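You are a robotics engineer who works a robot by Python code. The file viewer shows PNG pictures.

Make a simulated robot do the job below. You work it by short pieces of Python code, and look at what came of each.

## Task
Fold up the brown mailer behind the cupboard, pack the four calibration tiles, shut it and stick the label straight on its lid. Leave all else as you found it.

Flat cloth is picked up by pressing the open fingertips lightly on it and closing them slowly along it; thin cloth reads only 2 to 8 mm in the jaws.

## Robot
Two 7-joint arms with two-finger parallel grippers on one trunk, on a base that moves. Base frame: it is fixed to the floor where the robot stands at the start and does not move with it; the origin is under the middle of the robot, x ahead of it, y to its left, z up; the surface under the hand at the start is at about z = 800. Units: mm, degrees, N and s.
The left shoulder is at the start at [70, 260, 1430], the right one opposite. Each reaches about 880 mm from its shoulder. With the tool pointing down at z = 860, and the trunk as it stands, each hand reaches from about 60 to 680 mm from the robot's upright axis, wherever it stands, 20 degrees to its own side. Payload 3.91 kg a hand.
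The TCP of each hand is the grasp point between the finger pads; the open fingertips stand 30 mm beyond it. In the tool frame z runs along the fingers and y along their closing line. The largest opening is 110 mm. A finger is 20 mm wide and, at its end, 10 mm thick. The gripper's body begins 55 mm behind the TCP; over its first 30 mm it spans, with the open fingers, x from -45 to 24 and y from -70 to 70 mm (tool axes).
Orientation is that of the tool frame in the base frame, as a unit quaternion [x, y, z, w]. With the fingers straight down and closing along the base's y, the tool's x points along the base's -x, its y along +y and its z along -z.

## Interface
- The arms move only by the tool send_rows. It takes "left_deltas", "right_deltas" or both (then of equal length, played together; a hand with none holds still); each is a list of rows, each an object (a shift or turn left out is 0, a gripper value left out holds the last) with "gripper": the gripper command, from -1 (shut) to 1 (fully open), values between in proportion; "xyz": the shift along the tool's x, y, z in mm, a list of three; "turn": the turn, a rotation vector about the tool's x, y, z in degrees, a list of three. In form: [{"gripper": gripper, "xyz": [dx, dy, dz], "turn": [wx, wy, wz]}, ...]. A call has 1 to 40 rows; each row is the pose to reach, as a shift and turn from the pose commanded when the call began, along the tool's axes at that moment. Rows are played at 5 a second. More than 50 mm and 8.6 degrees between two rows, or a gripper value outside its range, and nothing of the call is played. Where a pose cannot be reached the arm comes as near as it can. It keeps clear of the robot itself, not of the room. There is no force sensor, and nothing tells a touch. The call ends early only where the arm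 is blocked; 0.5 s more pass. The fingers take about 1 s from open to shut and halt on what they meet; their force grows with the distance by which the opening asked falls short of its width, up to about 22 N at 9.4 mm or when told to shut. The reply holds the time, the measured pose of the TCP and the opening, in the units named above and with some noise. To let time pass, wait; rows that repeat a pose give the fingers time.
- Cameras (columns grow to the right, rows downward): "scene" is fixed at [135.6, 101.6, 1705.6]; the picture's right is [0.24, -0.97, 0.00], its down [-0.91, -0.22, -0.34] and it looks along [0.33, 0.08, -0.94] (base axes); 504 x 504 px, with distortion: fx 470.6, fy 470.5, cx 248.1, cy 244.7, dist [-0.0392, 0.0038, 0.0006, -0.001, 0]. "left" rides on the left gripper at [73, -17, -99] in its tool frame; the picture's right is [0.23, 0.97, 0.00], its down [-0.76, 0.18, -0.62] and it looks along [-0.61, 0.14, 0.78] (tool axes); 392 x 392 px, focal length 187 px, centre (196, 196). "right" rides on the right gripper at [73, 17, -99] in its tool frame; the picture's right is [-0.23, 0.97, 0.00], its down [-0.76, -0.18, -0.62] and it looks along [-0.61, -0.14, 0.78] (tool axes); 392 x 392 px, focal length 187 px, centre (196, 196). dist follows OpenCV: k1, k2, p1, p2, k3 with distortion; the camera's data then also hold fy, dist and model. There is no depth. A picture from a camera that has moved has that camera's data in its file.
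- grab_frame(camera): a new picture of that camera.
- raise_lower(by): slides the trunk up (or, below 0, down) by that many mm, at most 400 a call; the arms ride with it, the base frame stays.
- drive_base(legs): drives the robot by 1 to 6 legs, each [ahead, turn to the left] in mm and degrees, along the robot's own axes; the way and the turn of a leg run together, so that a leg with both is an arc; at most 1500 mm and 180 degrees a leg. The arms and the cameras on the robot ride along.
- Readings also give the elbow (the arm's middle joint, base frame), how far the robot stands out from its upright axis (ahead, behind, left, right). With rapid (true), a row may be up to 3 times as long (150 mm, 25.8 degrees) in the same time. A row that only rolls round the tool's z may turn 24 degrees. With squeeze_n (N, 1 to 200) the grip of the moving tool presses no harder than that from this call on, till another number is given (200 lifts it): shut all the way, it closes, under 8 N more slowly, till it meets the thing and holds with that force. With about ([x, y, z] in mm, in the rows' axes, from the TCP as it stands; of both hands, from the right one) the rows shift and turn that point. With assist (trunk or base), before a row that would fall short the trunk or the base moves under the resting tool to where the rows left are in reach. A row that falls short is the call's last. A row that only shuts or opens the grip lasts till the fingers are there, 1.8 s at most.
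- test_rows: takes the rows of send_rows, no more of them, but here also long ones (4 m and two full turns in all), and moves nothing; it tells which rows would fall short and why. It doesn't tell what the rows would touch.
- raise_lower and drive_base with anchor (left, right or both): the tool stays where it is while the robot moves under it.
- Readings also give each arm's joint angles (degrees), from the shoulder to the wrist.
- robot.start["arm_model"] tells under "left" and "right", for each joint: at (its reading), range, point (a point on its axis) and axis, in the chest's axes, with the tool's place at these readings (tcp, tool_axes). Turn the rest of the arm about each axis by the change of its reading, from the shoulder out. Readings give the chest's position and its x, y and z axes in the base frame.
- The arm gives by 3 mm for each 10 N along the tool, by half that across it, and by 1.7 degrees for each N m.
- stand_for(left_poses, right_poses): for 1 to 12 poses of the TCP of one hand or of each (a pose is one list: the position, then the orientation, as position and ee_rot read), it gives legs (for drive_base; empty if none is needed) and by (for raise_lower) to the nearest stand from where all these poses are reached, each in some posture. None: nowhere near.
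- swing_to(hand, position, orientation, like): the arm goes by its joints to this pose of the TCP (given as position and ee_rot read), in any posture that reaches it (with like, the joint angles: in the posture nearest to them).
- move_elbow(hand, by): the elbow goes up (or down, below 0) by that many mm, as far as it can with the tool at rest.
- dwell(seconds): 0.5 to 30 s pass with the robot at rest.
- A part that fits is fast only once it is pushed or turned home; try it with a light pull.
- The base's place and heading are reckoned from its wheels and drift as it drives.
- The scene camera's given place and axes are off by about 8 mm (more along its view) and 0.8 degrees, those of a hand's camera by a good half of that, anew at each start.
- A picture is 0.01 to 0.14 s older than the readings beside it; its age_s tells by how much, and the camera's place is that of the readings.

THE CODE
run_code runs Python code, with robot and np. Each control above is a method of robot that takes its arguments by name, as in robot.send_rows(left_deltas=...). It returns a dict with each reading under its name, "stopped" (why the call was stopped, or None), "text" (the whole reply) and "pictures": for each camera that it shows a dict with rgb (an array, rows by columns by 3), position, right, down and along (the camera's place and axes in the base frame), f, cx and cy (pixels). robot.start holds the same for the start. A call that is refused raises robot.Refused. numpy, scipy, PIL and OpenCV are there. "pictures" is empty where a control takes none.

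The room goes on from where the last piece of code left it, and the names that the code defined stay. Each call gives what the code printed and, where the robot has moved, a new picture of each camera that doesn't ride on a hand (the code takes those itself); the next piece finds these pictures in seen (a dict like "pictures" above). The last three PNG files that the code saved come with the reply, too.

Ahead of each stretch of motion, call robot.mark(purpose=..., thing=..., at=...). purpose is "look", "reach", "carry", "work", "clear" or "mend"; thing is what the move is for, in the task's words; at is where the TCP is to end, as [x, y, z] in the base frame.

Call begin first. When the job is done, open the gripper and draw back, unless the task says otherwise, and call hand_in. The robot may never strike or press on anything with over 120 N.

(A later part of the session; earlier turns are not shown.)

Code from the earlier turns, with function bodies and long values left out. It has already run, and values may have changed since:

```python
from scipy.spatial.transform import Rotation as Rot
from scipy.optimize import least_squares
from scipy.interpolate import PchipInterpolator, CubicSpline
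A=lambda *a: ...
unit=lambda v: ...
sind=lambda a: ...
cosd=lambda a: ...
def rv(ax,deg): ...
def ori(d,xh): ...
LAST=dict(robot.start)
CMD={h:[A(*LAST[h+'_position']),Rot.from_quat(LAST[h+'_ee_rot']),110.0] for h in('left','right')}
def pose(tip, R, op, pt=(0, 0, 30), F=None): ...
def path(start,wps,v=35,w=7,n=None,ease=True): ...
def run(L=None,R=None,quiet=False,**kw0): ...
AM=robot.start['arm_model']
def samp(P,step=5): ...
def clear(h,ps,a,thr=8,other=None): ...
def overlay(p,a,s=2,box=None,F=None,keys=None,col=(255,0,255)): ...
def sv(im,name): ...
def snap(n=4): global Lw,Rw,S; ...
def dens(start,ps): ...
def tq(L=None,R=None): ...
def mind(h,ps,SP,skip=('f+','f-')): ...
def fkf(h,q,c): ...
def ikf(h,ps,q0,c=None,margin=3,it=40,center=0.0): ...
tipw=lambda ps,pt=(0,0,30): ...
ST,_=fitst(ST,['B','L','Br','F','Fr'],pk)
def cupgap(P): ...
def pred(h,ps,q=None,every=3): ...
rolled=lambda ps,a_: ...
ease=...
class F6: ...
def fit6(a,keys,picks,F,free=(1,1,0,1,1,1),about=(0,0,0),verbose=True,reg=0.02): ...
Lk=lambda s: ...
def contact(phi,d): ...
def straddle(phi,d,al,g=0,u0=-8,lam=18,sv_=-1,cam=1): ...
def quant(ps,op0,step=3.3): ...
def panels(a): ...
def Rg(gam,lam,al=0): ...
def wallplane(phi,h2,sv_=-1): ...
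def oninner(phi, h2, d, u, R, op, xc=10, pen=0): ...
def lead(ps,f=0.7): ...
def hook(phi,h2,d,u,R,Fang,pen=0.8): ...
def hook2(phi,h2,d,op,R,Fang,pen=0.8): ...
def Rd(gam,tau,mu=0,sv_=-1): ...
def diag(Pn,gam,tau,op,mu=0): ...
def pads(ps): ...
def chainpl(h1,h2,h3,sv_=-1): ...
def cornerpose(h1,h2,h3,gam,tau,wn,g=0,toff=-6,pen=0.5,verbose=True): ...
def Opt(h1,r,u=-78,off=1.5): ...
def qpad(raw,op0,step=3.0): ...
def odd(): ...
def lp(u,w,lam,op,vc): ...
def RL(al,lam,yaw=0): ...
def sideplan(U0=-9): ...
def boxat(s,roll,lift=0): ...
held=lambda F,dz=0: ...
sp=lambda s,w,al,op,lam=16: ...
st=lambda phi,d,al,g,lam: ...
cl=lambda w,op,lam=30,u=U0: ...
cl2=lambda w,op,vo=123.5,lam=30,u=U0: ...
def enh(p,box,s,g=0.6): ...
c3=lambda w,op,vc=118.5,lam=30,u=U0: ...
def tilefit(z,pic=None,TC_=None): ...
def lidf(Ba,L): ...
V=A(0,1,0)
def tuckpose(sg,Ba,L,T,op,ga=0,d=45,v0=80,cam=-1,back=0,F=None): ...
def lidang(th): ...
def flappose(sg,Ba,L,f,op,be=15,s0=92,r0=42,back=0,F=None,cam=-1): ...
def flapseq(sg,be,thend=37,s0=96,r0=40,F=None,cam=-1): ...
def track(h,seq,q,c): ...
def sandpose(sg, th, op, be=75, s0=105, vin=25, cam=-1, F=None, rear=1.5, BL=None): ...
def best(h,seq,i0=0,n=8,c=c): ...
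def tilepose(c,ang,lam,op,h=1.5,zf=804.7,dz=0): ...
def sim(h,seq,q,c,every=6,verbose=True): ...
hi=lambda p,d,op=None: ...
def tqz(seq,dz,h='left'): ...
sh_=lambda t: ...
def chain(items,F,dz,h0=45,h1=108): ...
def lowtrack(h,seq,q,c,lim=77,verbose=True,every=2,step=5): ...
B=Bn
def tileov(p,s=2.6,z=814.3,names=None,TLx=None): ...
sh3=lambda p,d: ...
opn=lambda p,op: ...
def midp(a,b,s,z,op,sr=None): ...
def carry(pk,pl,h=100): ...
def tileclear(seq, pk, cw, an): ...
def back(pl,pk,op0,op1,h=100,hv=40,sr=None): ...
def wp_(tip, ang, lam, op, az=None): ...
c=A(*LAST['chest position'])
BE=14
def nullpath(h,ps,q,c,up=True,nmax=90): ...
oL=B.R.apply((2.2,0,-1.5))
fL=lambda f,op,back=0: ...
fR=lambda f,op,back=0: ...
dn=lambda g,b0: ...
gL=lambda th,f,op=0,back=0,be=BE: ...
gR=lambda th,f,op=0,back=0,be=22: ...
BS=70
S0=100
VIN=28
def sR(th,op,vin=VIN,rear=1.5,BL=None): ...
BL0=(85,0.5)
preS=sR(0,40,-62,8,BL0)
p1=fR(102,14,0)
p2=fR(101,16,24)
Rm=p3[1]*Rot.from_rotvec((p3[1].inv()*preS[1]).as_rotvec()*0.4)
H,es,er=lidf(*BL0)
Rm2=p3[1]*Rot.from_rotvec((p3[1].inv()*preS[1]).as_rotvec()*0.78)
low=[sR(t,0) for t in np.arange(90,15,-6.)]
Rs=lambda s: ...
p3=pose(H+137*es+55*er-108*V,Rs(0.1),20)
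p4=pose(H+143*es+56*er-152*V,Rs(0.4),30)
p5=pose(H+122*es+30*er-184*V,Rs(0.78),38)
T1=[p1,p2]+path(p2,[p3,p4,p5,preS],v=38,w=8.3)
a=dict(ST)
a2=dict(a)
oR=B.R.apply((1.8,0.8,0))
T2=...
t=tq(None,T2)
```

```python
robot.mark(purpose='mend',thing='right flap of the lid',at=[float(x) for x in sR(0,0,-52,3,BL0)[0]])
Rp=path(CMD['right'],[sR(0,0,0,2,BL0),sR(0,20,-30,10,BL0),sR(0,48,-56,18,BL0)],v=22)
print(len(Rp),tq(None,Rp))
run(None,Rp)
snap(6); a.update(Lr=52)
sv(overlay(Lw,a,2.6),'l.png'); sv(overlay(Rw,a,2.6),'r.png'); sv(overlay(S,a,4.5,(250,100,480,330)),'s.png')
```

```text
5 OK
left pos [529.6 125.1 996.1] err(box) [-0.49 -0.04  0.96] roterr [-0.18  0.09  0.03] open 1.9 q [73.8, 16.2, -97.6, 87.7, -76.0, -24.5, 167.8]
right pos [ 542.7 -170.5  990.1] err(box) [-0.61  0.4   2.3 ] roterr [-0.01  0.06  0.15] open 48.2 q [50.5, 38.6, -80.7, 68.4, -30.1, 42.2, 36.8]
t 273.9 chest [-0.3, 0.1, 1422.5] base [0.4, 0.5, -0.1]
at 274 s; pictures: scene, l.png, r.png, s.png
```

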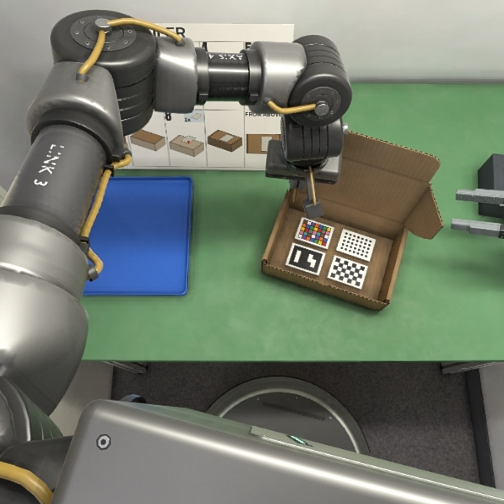

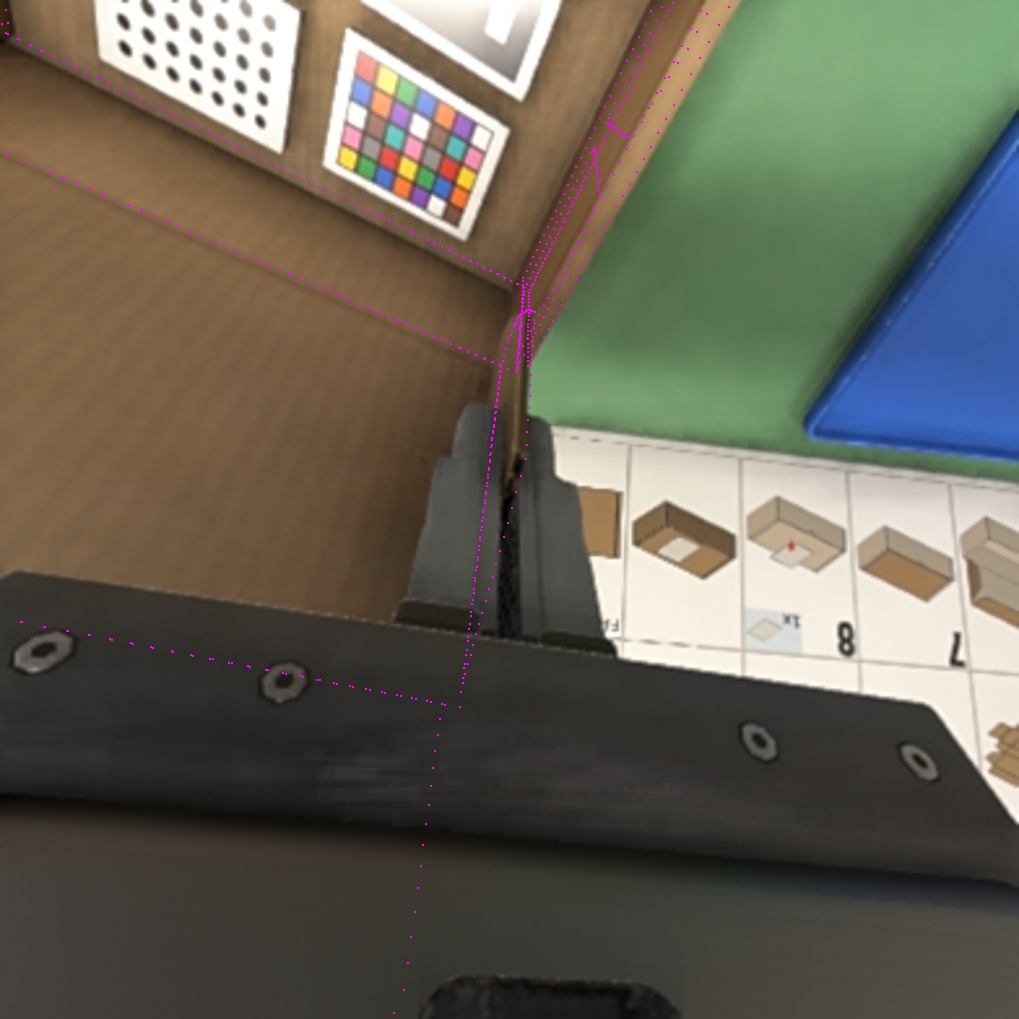

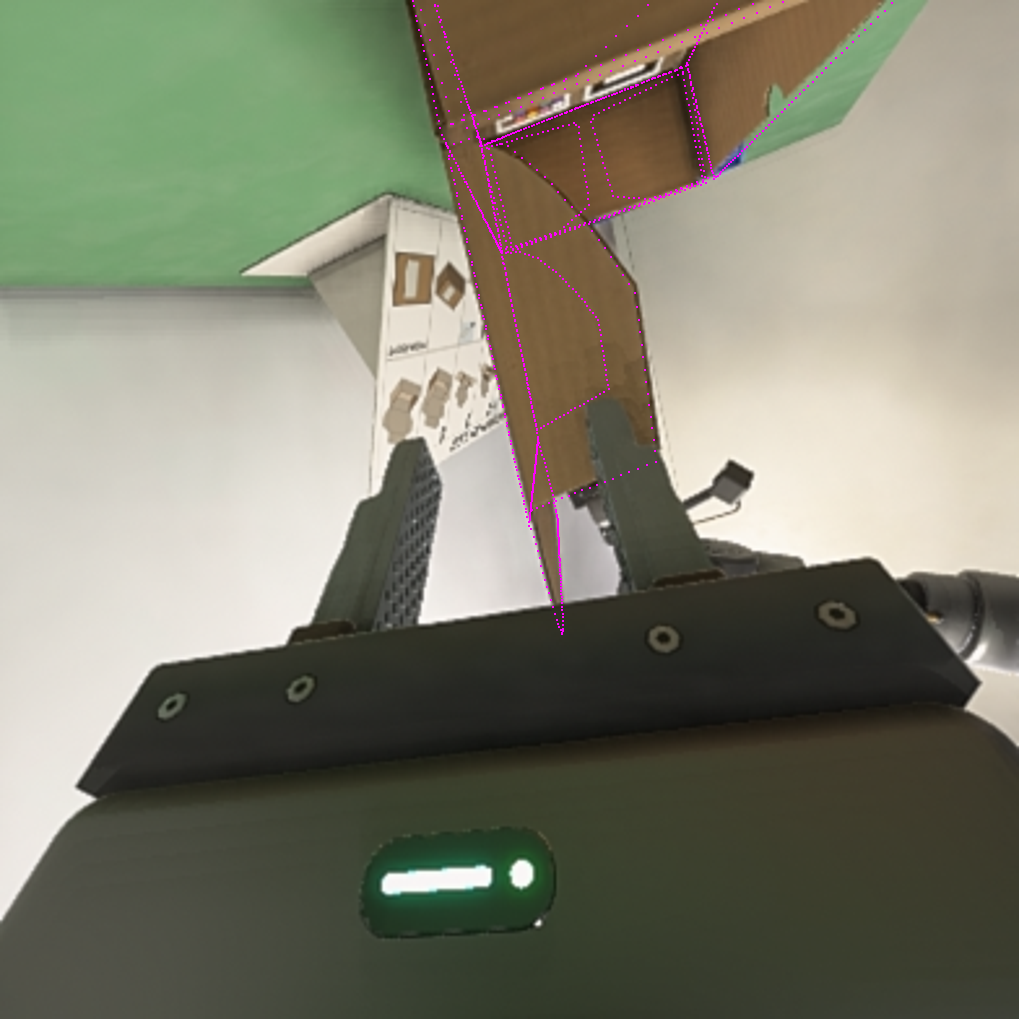

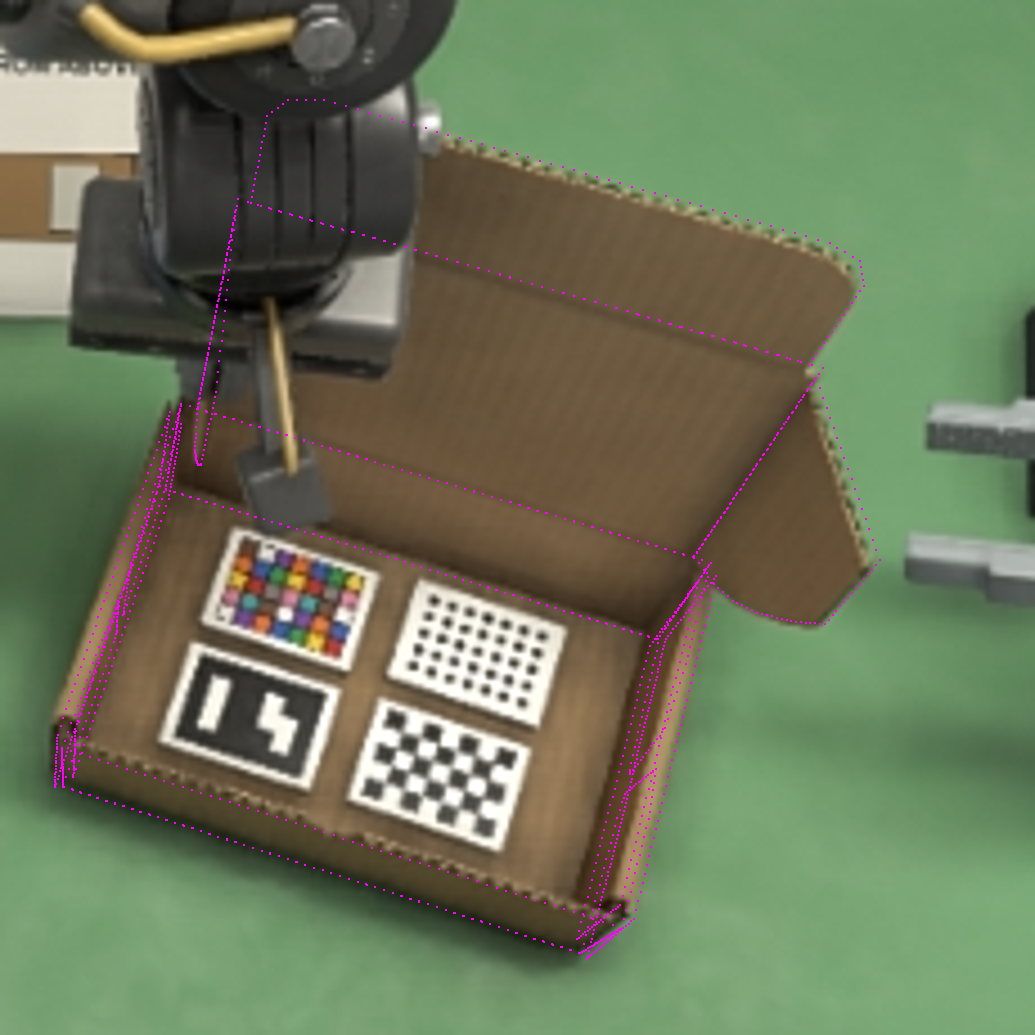

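```python
oR=B.R.apply((0.5,1.5,-1.0))
vg=lambda p,rp,gap:sR(0,rp+gap,p,gap,BL0)   # p: tips inside the crease, rp: front pad before the lid, gap: rear pad behind it
T2=path(CMD['right'],[vg(-32,29,22),vg(-15,37,22),vg(0,42,22),vg(14,41,23)],v=17)
T2=lead(T2,0.6)
for p_ in T2: print(pads(p_),round(p_[2]))
print(tq(None,T2))
robot.mark(purpose='work',thing='right flap of the lid',at=[float(x) for x in sR(0,0,34,2,BL0)[0]])
run(None,T2)
snap(4); a.update(Lr=112)
sv(overlay(Rw,a,2.6),'r.png'); sv(overlay(S,a,4.5,(250,100,480,330)),'s.png')
```

```text
[array([  63.8, -150.2,  184.6]), array([  62.3, -157. ,  165.9]), array([ 114.1, -150.2,  180.6]), array([ 112.6, -157. ,  161.9])] 51
[array([  60.2, -134.7,  184.5]), array([  58.7, -141.5,  165.7]), array([ 116.6, -134.7,  180. ]), array([ 115.1, -141.5,  161.3])] 57
[array([  53.2, -118.1,  185. ]), array([  51.8, -124.9,  166.3]), array([ 115.4, -118.1,  180.1]), array([ 113.9, -124.9,  161.4])] 62
[array([  50.2, -102.6,  185.3]), array([  48.7, -109.5,  166.5]), array([ 114. , -102.6,  180.2]), array([ 112.5, -109.5,  161.5])] 64
[array([ 51.3, -91.1, 185.2]), array([ 49.8, -97.9, 166.5]), array([115.1, -91.1, 180.2]), array([113.6, -97.9, 161.4])] 64
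OK
left pos [528.1 127.  996. ] err(box) [-2.14  1.74  0.86] roterr [-0.08  0.1   0.15] open 1.9 q [73.8, 16.2, -97.6, 87.8, -76.0, -24.5, 168.0]
right pos [545.1 -99.4 988.9] err(box) [0.27 0.76 1.86] roterr [ 0.23 -0.29  0.09] open 78.3 q [49.3, 32.5, -78.8, 70.0, -29.0, 34.6, 38.6]
t 276.1 chest [-0.0, 0.5, 1422.6] base [0.4, 0.5, -0.1]
at 276 s; pictures: scene, r.png, s.png
```

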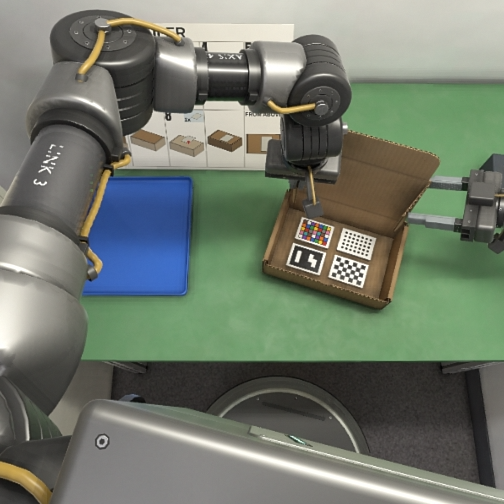

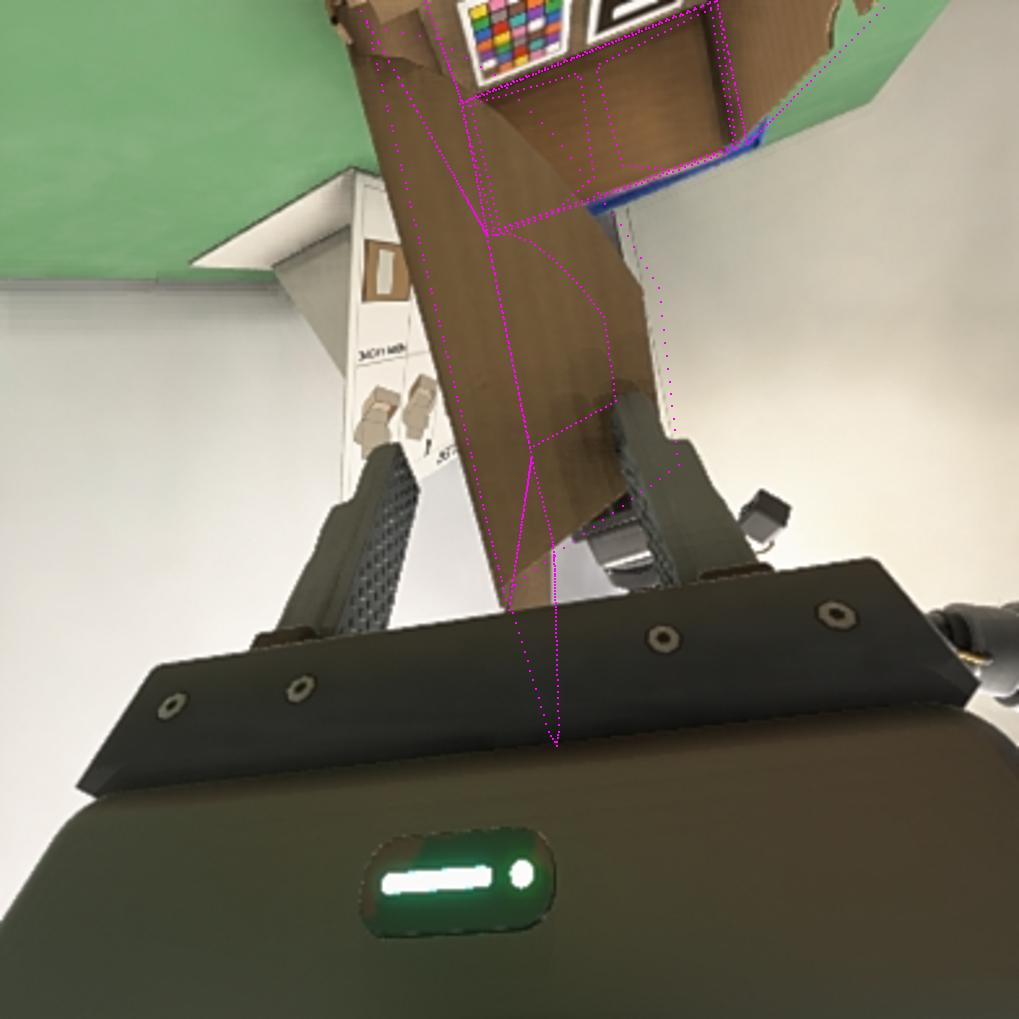

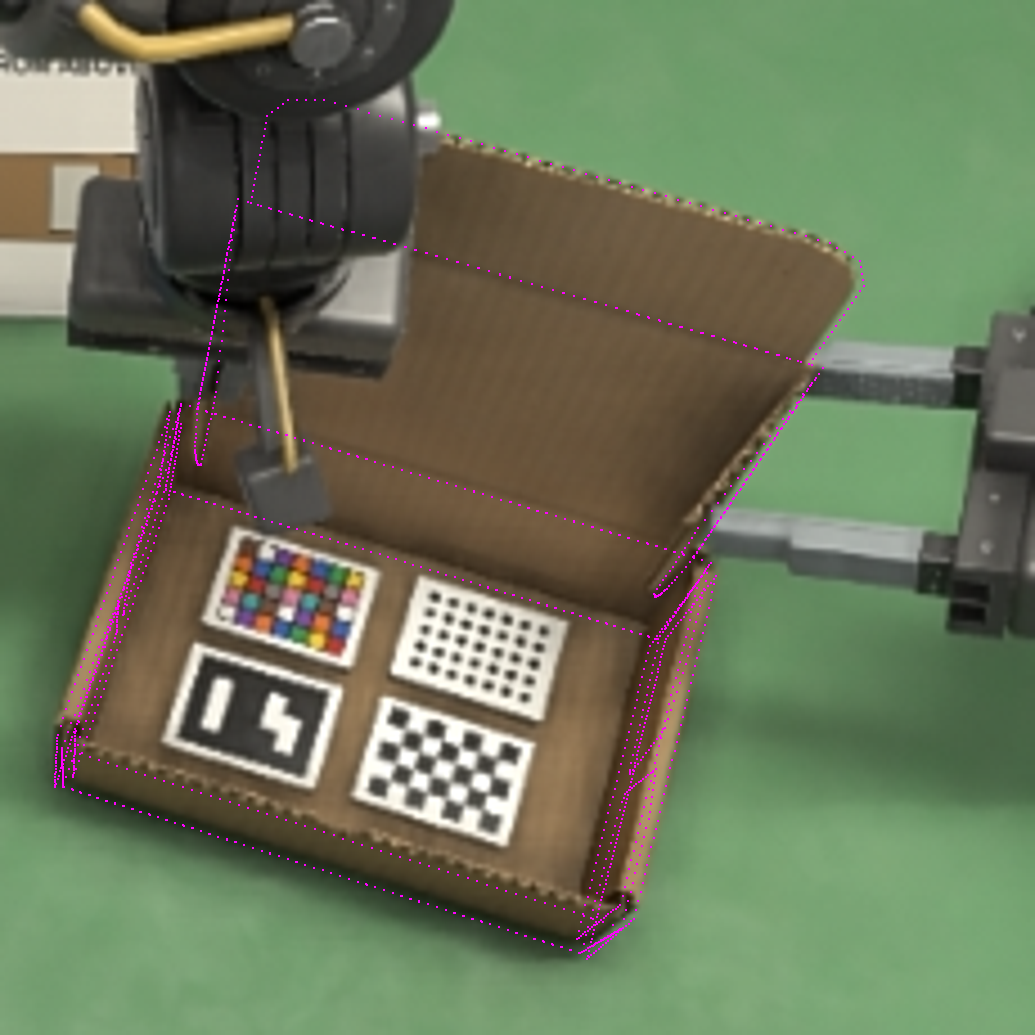

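```python
T3=[vg(22,39,19),vg(29,33,14),vg(33,25,10),vg(34,16,6),sR(0,10,34,4,BL0)]+[sR(0,0,34,3,BL0)]*3
for p_ in T3: print(pads(p_),round(p_[2]))
print(tq(None,T3))
run(None,T3)
snap(5); a.update(Lr=172)
sv(overlay(Lw,a,2.6),'l.png'); sv(overlay(Rw,a,2.6),'r.png'); sv(overlay(S,a,4.5,(250,100,480,330)),'s.png')
```

```text
[array([ 53.3, -83.1, 185. ]), array([ 51.8, -89.9, 166.3]), array([111.1, -83.1, 180.5]), array([109.6, -89.9, 161.7])] 58
[array([ 59.3, -76.1, 184.6]), array([ 57.8, -82.9, 165.8]), array([106.1, -76.1, 180.9]), array([104.6, -82.9, 162.1])] 47
[array([ 67.2, -72.1, 183.9]), array([ 65.8, -78.9, 165.2]), array([102.1, -72.1, 181.2]), array([100.7, -78.9, 162.5])] 35
[array([ 76.2, -71.1, 183.2]), array([ 74.7, -77.9, 164.5]), array([ 98.1, -71.1, 181.5]), array([ 96.7, -77.9, 162.8])] 22
[array([ 86.2, -71.1, 182.4]), array([ 84.7, -77.9, 163.7]), array([ 96.2, -71.1, 181.7]), array([ 94.7, -77.9, 162.9])] 10
[array([ 92.2, -71.1, 182. ]), array([ 90.7, -77.9, 163.2]), array([ 92.2, -71.1, 182. ]), array([ 90.7, -77.9, 163.2])] 0
[array([ 92.2, -71.1, 182. ]), array([ 90.7, -77.9, 163.2]), array([ 92.2, -71.1, 182. ]), array([ 90.7, -77.9, 163.2])] 0
[array([ 92.2, -71.1, 182. ]), array([ 90.7, -77.9, 163.2]), array([ 92.2, -71.1, 182. ]), array([ 90.7, -77.9, 163.2])] 0
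OK
left pos [527.9 127.1 996.3] err(box) [-2.34  1.82  1.16] roterr [-0.14  0.44  0.27] open 1.9 q [73.9, 16.1, -97.5, 87.5, -76.1, -24.1, 167.7]
right pos [552.5 -80.6 988.9] err(box) [-2.86  0.1   2.57] roterr [ 0.19 -0.3   0.38] open 7.2 q [50.2, 29.5, -79.1, 67.2, -29.4, 34.6, 38.6]
t 278.0 chest [-0.5, 0.8, 1422.6] base [0.4, 0.5, -0.1]
at 278 s; pictures: scene, l.png, r.png, s.png
```

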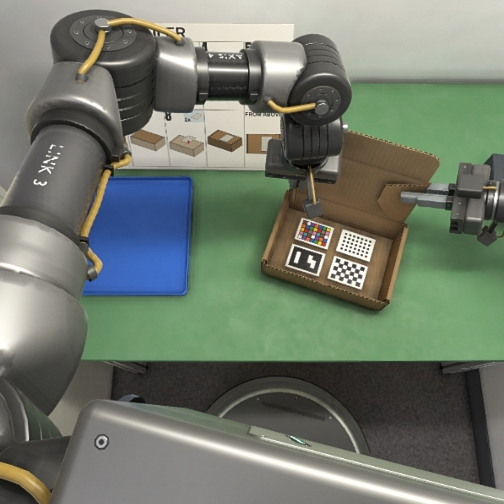

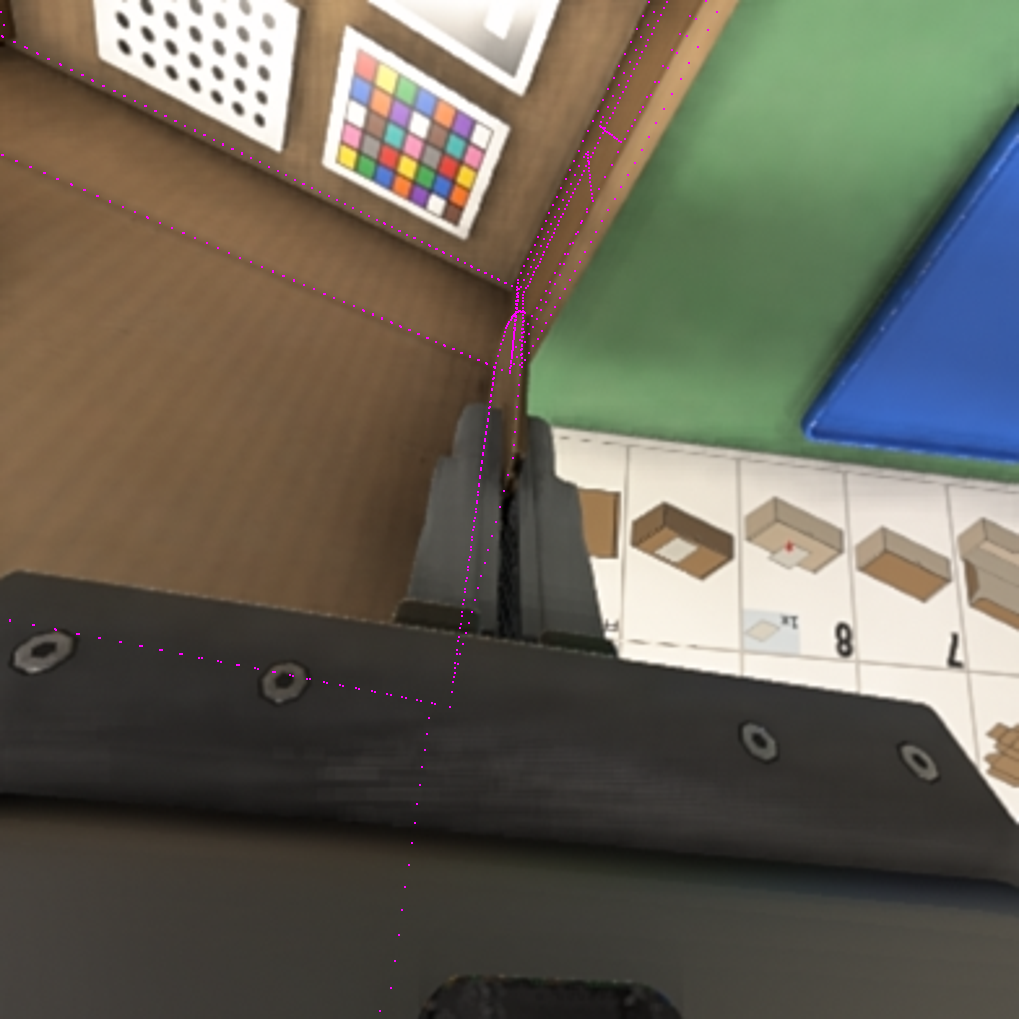

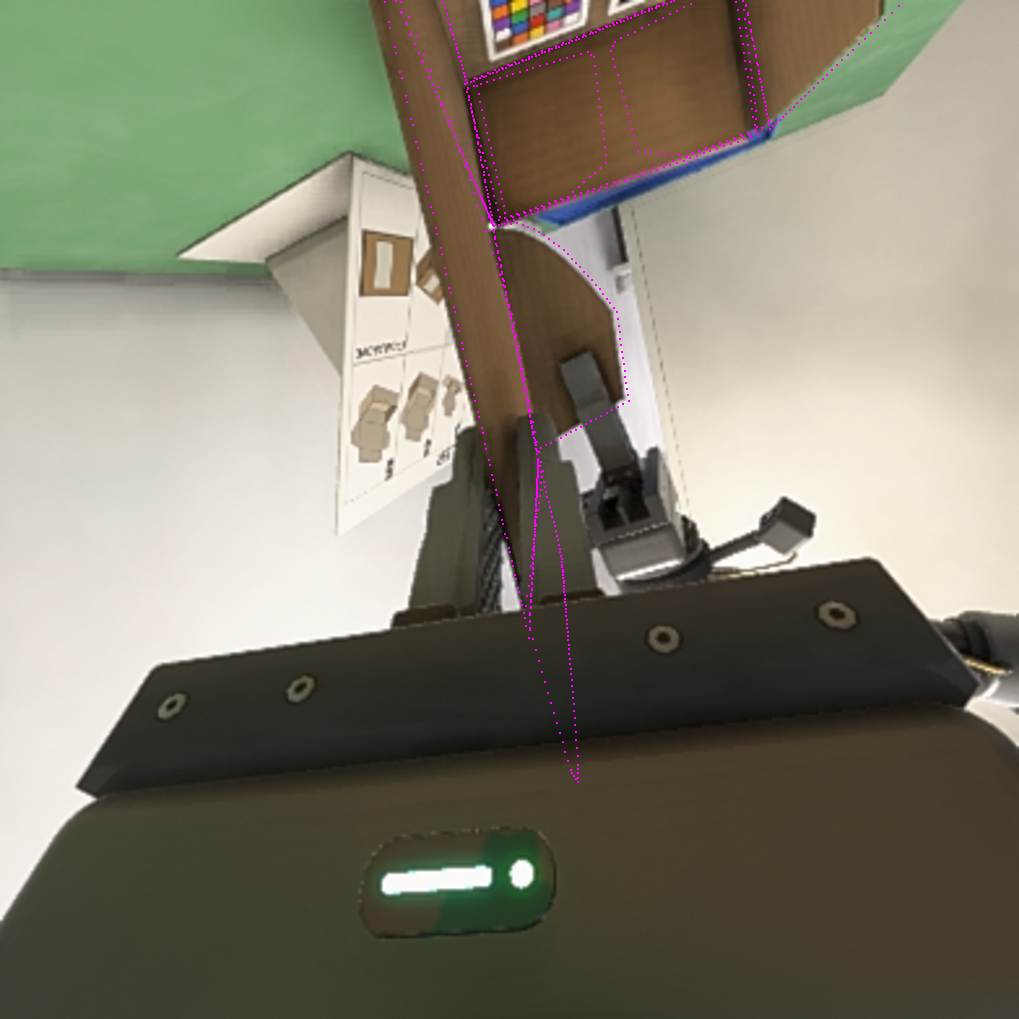

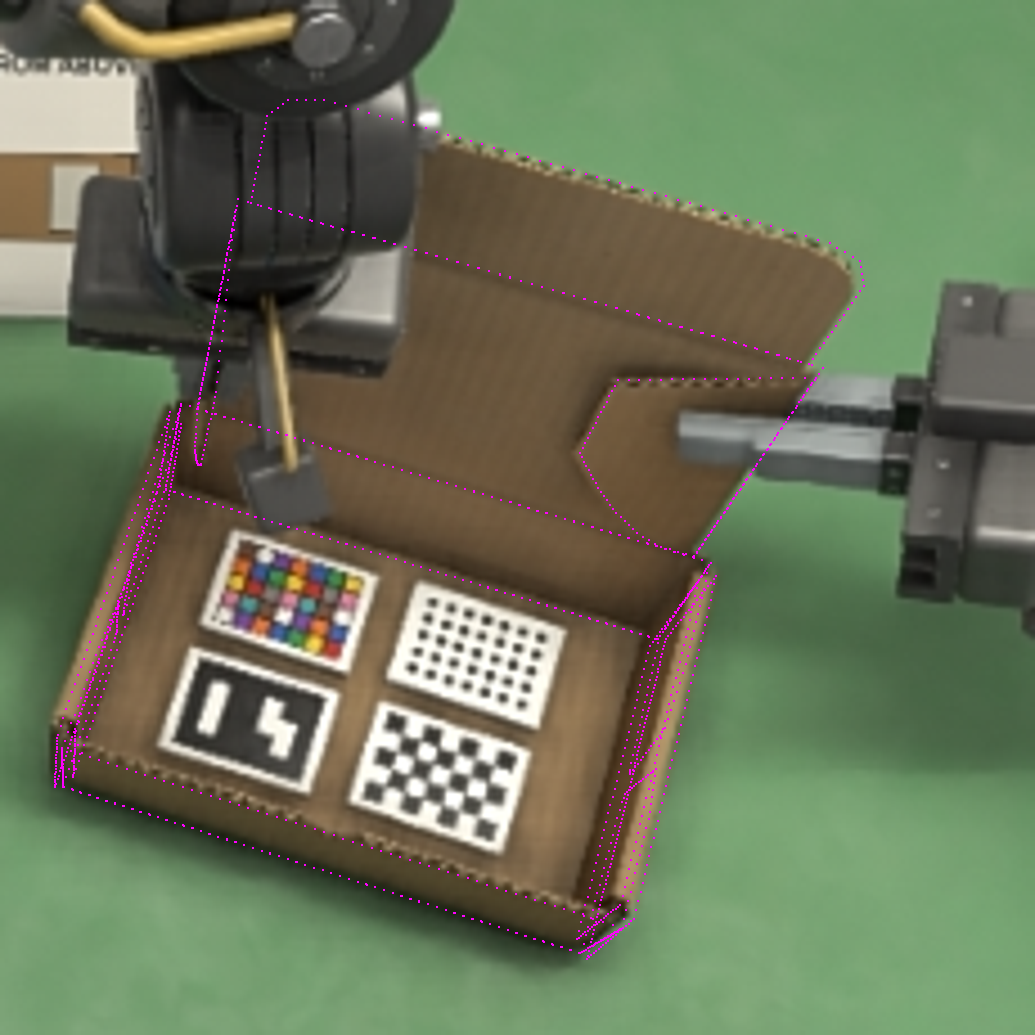

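```python
def lidang(th):
    t=180-th; Ba=min(90.3,t-0.5-0.15*max(t-85.5,0)); return Ba,t-Ba
def lidT(BL):
    H,es,er=lidf(*BL); return B.w(H),B.R*Rot.from_matrix(np.stack([es,V,er],1))
def attach(ps,BL):
    o,R=lidT(BL); return R.inv().apply(ps[0]-o),R.inv()*ps[1]
def onlid(at,th,op=0,d=(0,0,0),dz=0):
    o,R=lidT(lidang(th)); return [o+R.apply(at[0]+A(*d))+A(0,0,dz),R*at[1],float(op)]
aL=attach(CMD['left'],BL0); aR=attach(CMD['right'],BL0)
print(lidang(94.5),np.linalg.det(np.stack([es,V,er],1)))
TH1=50
ths=[94.5-(94.5-TH1)*ease(s) for s in np.arange(1,10)/9]
Ls=[onlid(aL,t,dz=-min(2,(94.5-t)/4)) for t in ths]; Rs_=[onlid(aR,t,dz=-min(2,(94.5-t)/4)) for t in ths]
print(tq(Ls,Rs_))
Ba,L=lidang(TH1); a=dict(ST); a.update(B=Ba,L=L,Ll=90,Lr=172)
Rend=Ls[-1][1]
for nm,ds in(('r',[(2,6,12),(6,9,28),(10,12,42),(12,50,46),(14,95,46)]),('s',[(14,4,4),(32,6,10),(50,10,14),(52,50,14),(52,95,14)]),('rs',[(10,5,10),(24,8,22),(36,12,30),(38,50,32),(38,95,32)])):
    ex=[onlid(aL,TH1,16)]+[onlid(aL,TH1,24,d) for d in ds]
    print(nm,tq(Ls+ex,Rs_)[:90],[clear('left',p_,a,6) for p_ in ex[1:]])
```

```text
(85.0, 0.5) 1.0
(row 3: joint 5, 7 at its end (1 is at the shoulder); short by 6.0 mm and 2.0 degrees; another posture of the 
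r (row 3: joint 5, 7 at its end (1 is at the shoulder); short by 6.0 mm and 2.0 degrees; ano [[], [], ['f-/Ll 6'], [], []]
s (row 3: joint 5, 7 at its end (1 is at the shoulder); short by 6.0 mm and 2.0 degrees; ano [['f+/Ll 5', 'k+/Ll 5'], [], [], [], []]
rs (row 3: joint 5, 7 at its end (1 is at the shoulder); short by 6.0 mm and 2.0 degrees; ano [['f+/Ll 6', 'k+/Ll 5'], [], ['f-/Ll 6'], [], []]
at 278 s; pictures: scene
```

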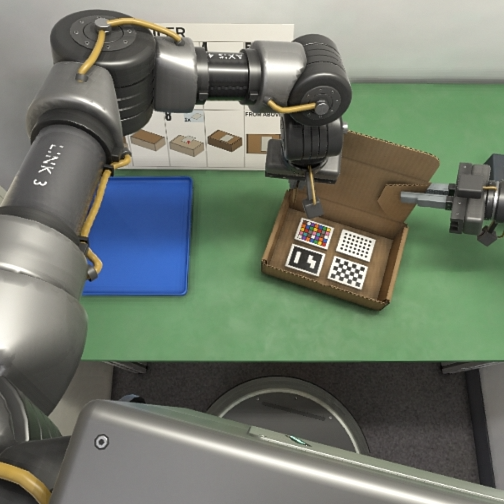

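```python
def gL(th,f,op=0,d=(0,0,0),dz=0):
    ps=flappose(1,*lidang(th),f,op,BE,87,38,0,cam=1); o,R=lidT(lidang(th)); return sh3(ps,oL+R.apply(d)+A(0,0,dz))
for fe in(95,93):
  fq=[99,96.5]+[fe]*7
  Ls=[gL(t,f,dz=-min(2,(94.5-t)/4)) for t,f in zip(ths,fq)]
  print(fe,tq(Ls,Rs_))
  for nm,ds in(('r',[(2,3,12),(6,6,28),(10,9,42),(12,50,46),(14,95,46)]),('s',[(14,3,4),(32,5,10),(50,8,14),(52,50,14),(52,95,14)]),('rs',[(10,3,10),(24,5,22),(36,9,32),(38,50,34),(38,95,34)])):
    ex=[gL(TH1,fe,16)]+[gL(TH1,fe,24,d) for d in ds]
    print('  ',nm,tq(Ls+ex,Rs_)[:90],[clear('left',p_,a,5) for p_ in ex[1:]])
```

```text
95 OK
   r (row 14: joint 3, 7 at its end (1 is at the shoulder); short by 42.0 mm and 0.0 degrees; a [[], [], [], [], []]
   s (row 14: joint 3, 7 at its end (1 is at the shoulder); short by 7.0 mm and 0.0 degrees; an [[], [], [], [], []]
   rs (row 14: joint 3, 7 at its end (1 is at the shoulder); short by 22.0 mm and 0.0 degrees; a [[], [], [], [], []]
93 OK
   r (row 14: joint 3, 7 at its end (1 is at the shoulder); short by 43.0 mm and 1.0 degrees; a [[], [], [], [], []]
   s (row 14: joint 3, 7 at its end (1 is at the shoulder); short by 9.0 mm and 0.0 degrees; an [[], [], [], [], []]
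   rs (row 14: joint 3, 7 at its end (1 is at the shoulder); short by 22.0 mm and 1.0 degrees; a [[], [], ['f-/Ll 5'], [], []]
at 278 s; pictures: scene
```

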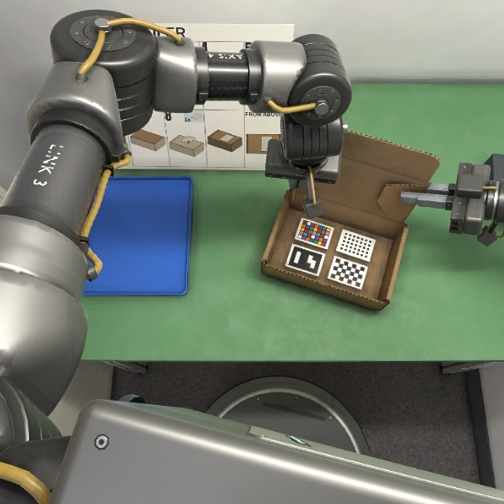

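```python
fe=95; fq=[99,96.5]+[fe]*7
Ls=[gL(t,f,dz=-min(2,(94.5-t)/4)) for t,f in zip(ths,fq)]
TH2=36
def Rpush(al,lam,an): return ori(unit(A(np.tan(np.radians(lam)),-np.tan(np.radians(al)),-1)),A(cosd(an),sind(an),0))
RP=Rpush(28,14,150)
TC4=np.array([(x,y,30) for x in(-10,10) for y in(-10,10)],float)
def tpush(th,T,d,gap=0,v=5,R=None,BL=None):
    R=R or RP; H,es,er=lidf(*(BL or lidang(th))); et=es*cosd(T)+er*sind(T); n=es*sind(T)-er*cosd(T)
    h=R.apply(TC4-A(0,0,30))@n
    return sh3(pose(H+149.5*es+d*et+v*V+(1.5+gap-h.min())*n,R,0),oL)
def stt(th,**k):
    Ba,L=lidang(th); a=dict(ST); a.update(B=Ba,L=L,Ll=90,Lr=172); a.update(k); return a
E=[gL(TH1,fe,16),gL(TH1,fe,22,(16,3,5)),gL(TH1,fe,24,(36,5,11))]
e0=E[-1]; top=tpush(TH2,3,47,16)
Rs=lambda s:B.R.inv()*e0[1]*Rot.from_rotvec((e0[1].inv()*top[1]).as_rotvec()*s)
W=[pose((-52,122,150),Rs(0.12),24),pose((-60,150,172),Rs(0.45),14),pose((-68,132,222),Rs(0.8),0),pose((-72,60,226),Rs(1),0),top]
E2=path(e0,W,v=36,w=8.3)
n=len(E2); thr=[TH1]*(3+3)+list(TH1+(TH2-TH1)*np.array([ease(s) for s in np.arange(1,5)/4])); thr+=[TH2]*(3+n-len(thr))
Rx=[onlid(aR,t,dz=-2) for t in thr]
for i,(p_,t,r_) in enumerate(zip(E+E2,thr,Rx)): print(i,round(t),B.b(tipw(p_,(0,0,30))).round(),clear('left',p_,stt(t),10,r_))
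Ts=[3+104*ease(s) for s in np.arange(0,9)/8]
PU=[tpush(TH2,T,47-14*max(0,(T-60)/47)) for T in Ts]
t2=[31,26,22,20]; PL=[tpush(t,106,d) for t,d in zip(t2,(31,29,27,26))]
for p_,T in zip(PU,Ts): print(round(T),B.b(tipw(p_,(0,0,30))).round(),clear('left',p_,stt(TH2,T=T),5,Rx[-1]))
for p_,t in zip(PL,t2): print(t,B.b(tipw(p_,(0,0,30))).round(),clear('left',p_,stt(t,T=106),8,onlid(aR,t)),clear('right',onlid(aR,t,7),stt(t,T=106),12))
print(tq(Ls+E+E2+PU+PL,Rs_+Rx+[Rx[-1]]*len(PU)+[onlid(aR,t,dz=-2) for t in t2]))
```

```text
0 50 [ -7. 107. 115.] ['f+/Ll 3', 'k+/Ll 3', 'prot/T 10']
1 50 [-21. 110. 124.] ['f+/Ll 9', 'k+/Ll 10']
2 50 [-38. 112. 136.] ['f-/Ll 10']
3 50 [-51. 120. 148.] []
4 50 [-55. 133. 157.] []
5 50 [-58. 148. 166.] []
6 47 [-62. 148. 182.] []
7 43 [-65. 140. 212.] []
8 39 [-69. 125. 223.] []
9 36 [-71.  87. 226.] []
10 36 [-71.  51. 225.] []
11 36 [-70.  25. 218.] []
12 36 [-68.   5. 208.] []
3 [-77.   5. 194.] ['f+/T 3', 'f-/T 2']
13 [-82.   5. 188.] ['f+/T 2', 'f-/T 2']
25 [-87.   5. 179.] ['f+/T 2', 'f-/T 3']
40 [-90.   5. 166.] ['f+/T 2', 'f-/T 4']
55 [-89.   5. 152.] ['f+/T 0', 'f-/T 4']
70 [-84.   5. 143.] ['f+/T 0', 'f-/T 5']
85 [-77.   5. 138.] ['f+/T 1']
97 [-71.   5. 135.] ['f+/T 0', 'f-/T 5']
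107 [-66.   5. 134.] ['f+/T -0', 'f-/T 5']
31 [-72.   5. 123.] ['f+/T 0', 'f-/T 5', 'k+/T 7'] ['f+/L 3', 'f+/Lr -2', 'f-/L 4', 'f-/Lr 4', 'k+/L 3', 'k+/Lr 1', 'k-/L 4', 'k-/Lr 4']
26 [-75.   5. 112.] ['f+/T 1', 'f-/T 5', 'k+/L 7', 'k+/T 6'] ['f+/L 3', 'f+/Lr -2', 'f-/L 4', 'f-/Lr 4', 'k+/L 3', 'k+/Lr 1', 'k-/L 4', 'k-/Lr 4']
22 [-78.   5. 103.] ['f+/T 1', 'f-/T 5', 'k+/L 5', 'k+/T 5'] ['f+/L 3', 'f+/Lr -2', 'f-/L 4', 'f-/Lr 4', 'k+/L 3', 'k+/Lr 1', 'k-/L 4', 'k-/Lr 4']
20 [-79.   5.  99.] ['f+/L 7', 'f+/T 1', 'f-/T 4', 'k+/L 4', 'k+/T 4'] ['f+/L 3', 'f+/Lr -2', 'f-/L 4', 'f-/Lr 4', 'k+/L 3', 'k+/Lr 1', 'k-/L 4', 'k-/Lr 4']
(row 14: joint 3, 7 at its end (1 is at the shoulder); short by 15.0 mm and 5.0 degrees; another posture of th
at 278 s; pictures: scene
```

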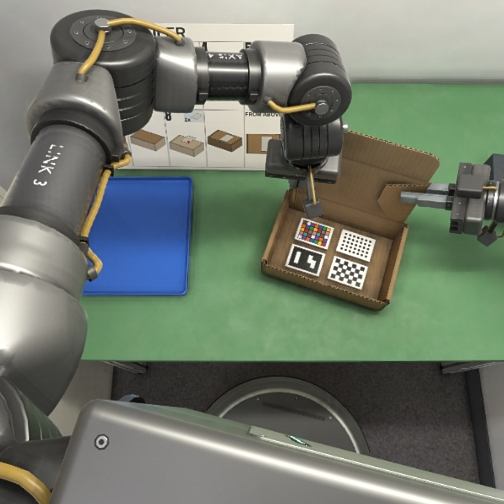

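```python
pred('left',Ls+E+E2,every=2)
Rb=B.R.inv()*e0[1]; print(Rb.as_matrix().round(2))
def Wexit(r1,r2,r3,tips):
    out=[]
    for (yw,pt,rl),tp,op in zip((r1,r2,r3),tips,(24,14,0)):
        R=rv((0,0,1),-yw)*rv((0,1,0),pt)*Rb*rv((0,0,1),rl); out.append(pose(tp,R,op))
    return out
tips=[(-51,122,149),(-56,150,170),(-66,132,222)]
for r1,r2,r3 in[((8,0,0),(28,8,0),(40,22,0)),((12,0,0),(35,8,0),(45,22,0)),((8,0,6),(28,8,15),(40,22,10)),((8,0,-6),(28,8,-15),(40,22,-10)),((6,4,0),(20,18,0),(35,28,0))]:
    W=Wexit(r1,r2,r3,tips)+[pose((-72,60,226),RP,0),top]
    E2=path(e0,W,v=36,w=8.3)
    n=len(E2); thr=[TH1]*(3+4)+list(TH1+(TH2-TH1)*np.array([ease(s) for s in np.arange(1,5)/4])); thr+=[TH2]*(3+n-len(thr)); Rx=[onlid(aR,t,dz=-2) for t in thr]
    print(r1,r2,r3,n,tq(Ls+E+E2+PU[::2]+PL[-1:],Rs_+Rx)[:80],[x for p_,t in zip(E2,thr[3:]) for x in clear('left',p_,stt(t),8)])
```

```text
0 [ 73.  18. -99.  93. -74. -30. 168.] [ 421.  348. 1311.] 0.0
   2 [  70.   21. -102.  103.  -70.  -45.  169.] [ 409.  369. 1292.] 0.0
   4 [  63.   23. -102.  109.  -65.  -65.  167.] [ 386.  383. 1252.] 0.0
   6 [  68.   20. -127.  111.  -28.  -79.  154.] [ 400.  370. 1270.] 0.0
   8 [  71.    9. -144.  108.  -24.  -87.  169.] [ 418.  303. 1279.] 0.6
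   10 [  71.   11. -143.  112.  -24.  -90.  167.] [ 416.  315. 1278.] 0.0
   12 [  74.   14. -144.  122.  -27.  -91.  169.] [ 420.  332. 1297.] 2.1
   14 [  83.   18. -144.  129.  -33.  -78.  169.] [ 428.  362. 1353.] 27.0
   16 [  83.   46. -129.  132.  -16.  -46.  120.] [ 347.  514. 1369.] 0.0
   18 [  88.   37. -127.  129.  -26.  -32.  131.] [ 385.  469. 1395.] 0.0
   20 [  86.   27. -123.  125.  -30.  -31.  138.] [ 417.  408. 1383.] 0.0
   21 [  84.   24. -122.  123.  -30.  -32.  139.] [ 423.  388. 1371.] 0.0
  min cupboard gap 73 max err 27.0
[[-0.58 -0.07  0.81]
 [-0.08  1.    0.02]
 [-0.81 -0.06 -0.59]]
(8, 0, 0) (28, 8, 0) (40, 22, 0) 12 (row 14: joint 3, 7 at its end (1 is at the shoulder); short by 13.0 mm and 6.0  ['f-/Ll 7']
(12, 0, 0) (35, 8, 0) (45, 22, 0) 13 (row 14: joint 3, 7 at its end (1 is at the shoulder); short by 11.0 mm and 6.0  ['f-/Ll 7']
(8, 0, 6) (28, 8, 15) (40, 22, 10) 14 (row 15: joint 3, 7 at its end (1 is at the shoulder); short by 12.0 mm and 7.0  ['f-/Ll 7']
(8, 0, -6) (28, 8, -15) (40, 22, -10) 11 (row 13: joint 3, 7 at its end (1 is at the shoulder); short by 7.0 mm and 2.0 d []
(6, 4, 0) (20, 18, 0) (35, 28, 0) 11 (row 14: joint 3, 7 at its end (1 is at the shoulder); short by 6.0 mm and 2.0 d ['f-/Ll 8']
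at 278 s; pictures: scene
```

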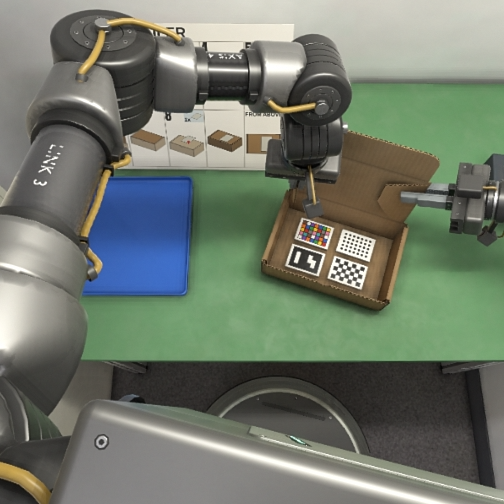

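```python
def build(TH1,r1,r2,r3,fe=95):
    ths=[94.5-(94.5-TH1)*ease(s) for s in np.arange(1,9)/8]; fq=[98.5,96]+[fe]*6
    Ls=[gL(t,f,dz=-min(2,(94.5-t)/4)) for t,f in zip(ths,fq)]; Rs_=[onlid(aR,t,dz=-min(2,(94.5-t)/4)) for t in ths]
    E=[gL(TH1,fe,16),gL(TH1,fe,22,(16,3,5)),gL(TH1,fe,24,(36,5,10))]; e0=E[-1]; Rb=B.R.inv()*e0[1]; t0=B.b(tipw(e0,(0,0,30)))
    W=[]
    for (yw,pt,rl),tp,op in zip((r1,r2,r3),(t0+A(-11,12,13),t0+A(-14,40,32),A(-66,138,226)),(24,14,0)):
        W.append(pose(tp,rv((0,0,1),-yw)*rv((0,1,0),pt)*Rb*rv((0,0,1),rl),op))
    E2=path(e0,W+[pose((-72,60,226),RP,0),top],v=36,w=8.3); n=len(E2)
    thr=[TH1]*(3+3)+list(TH1+(TH2-TH1)*np.array([ease(s) for s in np.arange(1,6)/5])); thr+=[TH2]*(3+n-len(thr))
    return Ls,Rs_,E,E2,thr,[onlid(aR,t,dz=-2) for t in thr]
for TH1 in(50,54):
  for r in[((8,0,10),(26,8,24),(38,20,24)),((6,3,12),(20,12,28),(35,22,26)),((10,3,6),(28,14,16),(38,22,16))]:
    Ls,Rs_,E,E2,thr,Rx=build(TH1,*r)
    print(TH1,r,len(E2),tq(Ls+E+E2+PU[::2]+PL[-1:],Rs_+Rx)[:80],[x for p_,t in zip(E2,thr[3:]) for x in clear('left',p_,stt(t),8)],sim('left',Ls+E+E2,A(*LAST['left_joint angles']),c,verbose=False)[:2])
```

```text
50 ((8, 0, 10), (26, 8, 24), (38, 20, 24)) 17 (row 14: joint 3, 7 at its end (1 is at the shoulder); short by 4.0 mm and 3.0 d ['f-/Ll 7', 'f-/Ll 7'] (np.float64(42.9), 48)
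50 ((6, 3, 12), (20, 12, 28), (35, 22, 26)) 17 (row 16: joint 3, 7 at its end (1 is at the shoulder); short by 12.0 mm and 7.0  ['f-/Ll 7', 'f-/Ll 6'] (np.float64(34.2), 71)
50 ((10, 3, 6), (28, 14, 16), (38, 22, 16)) 15 (row 14: joint 3, 7 at its end (1 is at the shoulder); short by 10.0 mm and 7.0  ['f-/Ll 7', 'f-/Ll 7'] (np.float64(42.6), 47)
54 ((8, 0, 10), (26, 8, 24), (38, 20, 24)) 17 (row 15: joint 3, 7 at its end (1 is at the shoulder); short by 9.0 mm and 6.0 d ['f-/Ll 7', 'f-/Ll 7'] (np.float64(40.2), 39)
54 ((6, 3, 12), (20, 12, 28), (35, 22, 26)) 17 (row 16: joint 3, 7 at its end (1 is at the shoulder); short by 11.0 mm and 7.0  ['f-/Ll 7', 'f-/Ll 6'] (np.float64(21.5), 136)
54 ((10, 3, 6), (28, 14, 16), (38, 22, 16)) 15 (row 14: joint 3, 7 at its end (1 is at the shoulder); short by 5.0 mm and 3.0 d ['f-/Ll 7', 'f-/Ll 7'] (np.float64(18.1), 122)
at 278 s; pictures: scene
```

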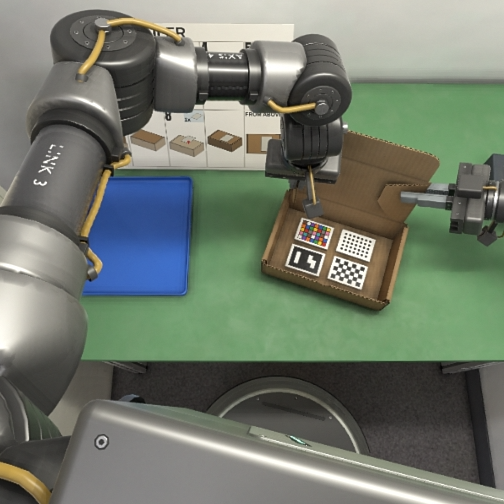

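```python
TH1=52
Ls,Rs_,E,E2,thr,Rx=build(TH1,(8,0,0),(28,8,0),(40,22,0))
qe=sim('left',Ls+E,A(*LAST['left_joint angles']),c,verbose=False)[3]; print(qe.round())
def jplan(h,qa,goal,qg0,states,op0,op1,n=12,thr_=12,nmid=2,margin=8):
    rg=np.array(AM[h]['range']); SP=[np.vstack([B.w(samp(P,7)) for k,P in panels(s).items() if k in('L','T','Ll','Ol','F','Il')]) for s in states]
    qg0=ikf(h,goal,qg0,c,center=2)[0]
    ss=np.array([ease(s) for s in np.arange(1,n+1)/n]); kn=np.linspace(0,1,nmid+2)
    def Qs(z):
        K=np.vstack([qa,z.reshape(-1,7)]); return PchipInterpolator(kn,K)(ss),K
    def f(z):
        Q,K=Qs(z); r=[(np.diff(K,axis=0)*0.12).ravel()]
        for i,q in enumerate(Q):
            p,R,pts,_=fkf(h,q,c); ps=[p,Rot.from_matrix(R),op0+(op1-op0)*min(1,ss[i]*1.6)]
            d=mind(h,ps,SP[min(i,len(SP)-1)],skip=()); r.append(np.maximum(0,min(thr_,6+3*i)-d)*1.5); r.append([max(0,110-(cupgap(pts[3])-65))*0.3])
            r.append(np.maximum(0,min(margin,2+2*i)-np.minimum(q-rg[:,0],rg[:,1]-q))*2)
        r.append((p-goal[0])*2); r.append(Rot.from_matrix(R@goal[1].as_matrix().T).as_rotvec()*300)
        T=np.array([(lambda o:o[0]+o[1][:,2]*30)(fkf(h,q,c)) for q in np.vstack([qa,Q])]); r.append((np.diff(T,axis=0)*0.12).ravel())
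        return np.concatenate(r)
    z0=np.array([qa+(qg0-qa)*k for k in kn[1:]]); z0[:-1,1]+=12
    so=least_squares(f,z0.ravel(),diff_step=1e-3,max_nfev=40); Q,K=Qs(so.x); out=[]
    for i,q in enumerate(Q):
        p,R,_,_=fkf(h,q,c); out.append([p,Rot.from_matrix(R),op0+(op1-op0)*min(1,ss[i]*1.6)])
    out[-1]=opn(goal,op1); return out,Q
thr=[TH1]*5+list(TH1+(TH2-TH1)*np.array([ease(s) for s in np.arange(1,5)/4]))+[TH2]*3
E2,Q=jplan('left',qe,top,[75,30,-105,122,-45,-35,135],[stt(t) for t in thr],24,0)
for p_,q,t in zip(E2,Q,thr): print(round(t),q.round(),B.b(tipw(p_,(0,0,30))).round(),clear('left',p_,stt(t),9))
E2d=dens(E[-1],E2); print(len(E2d))
print(tq(Ls+E+E2d+PU[::2]+PL[-1:],Rs_))
```

```text
[  72.   14. -142.  117.  -16.  -92.  158.]
52 [  73.   18. -142.  118.  -19.  -88.  158.] [-28. 137. 141.] ['f-/Ll 5']
52 [  75.   22. -141.  119.  -21.  -84.  157.] [-23. 162. 142.] []
52 [  77.   26. -139.  119.  -25.  -78.  156.] [-21. 183. 143.] []
52 [  78.   29. -137.  120.  -29.  -71.  155.] [-26. 195. 140.] []
52 [  78.   32. -133.  120.  -34.  -63.  153.] [-39. 195. 133.] []
49 [  78.   34. -127.  120.  -39.  -52.  151.] [-51. 179. 135.] []
44 [  77.   36. -120.  120.  -44.  -42.  148.] [-54. 155. 149.] []
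39 [  76.   36. -113.  121.  -48.  -38.  145.] [-44. 132. 170.] []
36 [  74.   35. -106.  121.  -51.  -36.  142.] [-42. 103. 184.] []
36 [  71.   34. -101.  121.  -53.  -35.  139.] [-49.  70. 192.] []
36 [ 67.  32. -95. 122. -55. -35. 137.] [-59.  36. 200.] []
36 [ 64.  30. -91. 122. -56. -34. 134.] [-68.   5. 208.] []
13
OK
at 278 s; pictures: scene
```

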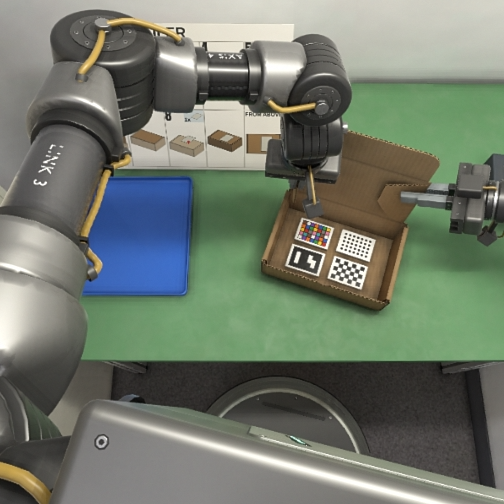

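```python
robot.mark(purpose='work',thing='lid of the brown mailer',at=[float(x) for x in Rs_[-1][0]])
t=tq(Ls,Rs_); print(t)
if t=='OK': run(Ls,Rs_)
snap(5); a=stt(TH1,Ll=95)
sv(overlay(Lw,a,2.6),'l.png'); sv(overlay(Rw,a,2.6),'r.png'); sv(overlay(S,a,4.5,(230,120,460,350)),'s.png')
```

```text
OK
left pos [448.2 137.6 940.6] err(box) [-3.67  0.32  2.66] roterr [ 0.22 -0.2   0.36] open 1.9 q [71.0, 11.8, -140.6, 109.9, -25.2, -86.2, 166.5]
right pos [470.3 -74.5 962.7] err(box) [-2.32 -0.53  0.51] roterr [-0.19  0.01  0.24] open 7.4 q [37.0, 38.0, -84.3, 88.9, -2.0, 16.2, 1.3]
t 280.2 chest [-0.6, 0.6, 1422.7] base [0.4, 0.5, -0.1]
at 280 s; pictures: scene, l.png, r.png, s.png
```

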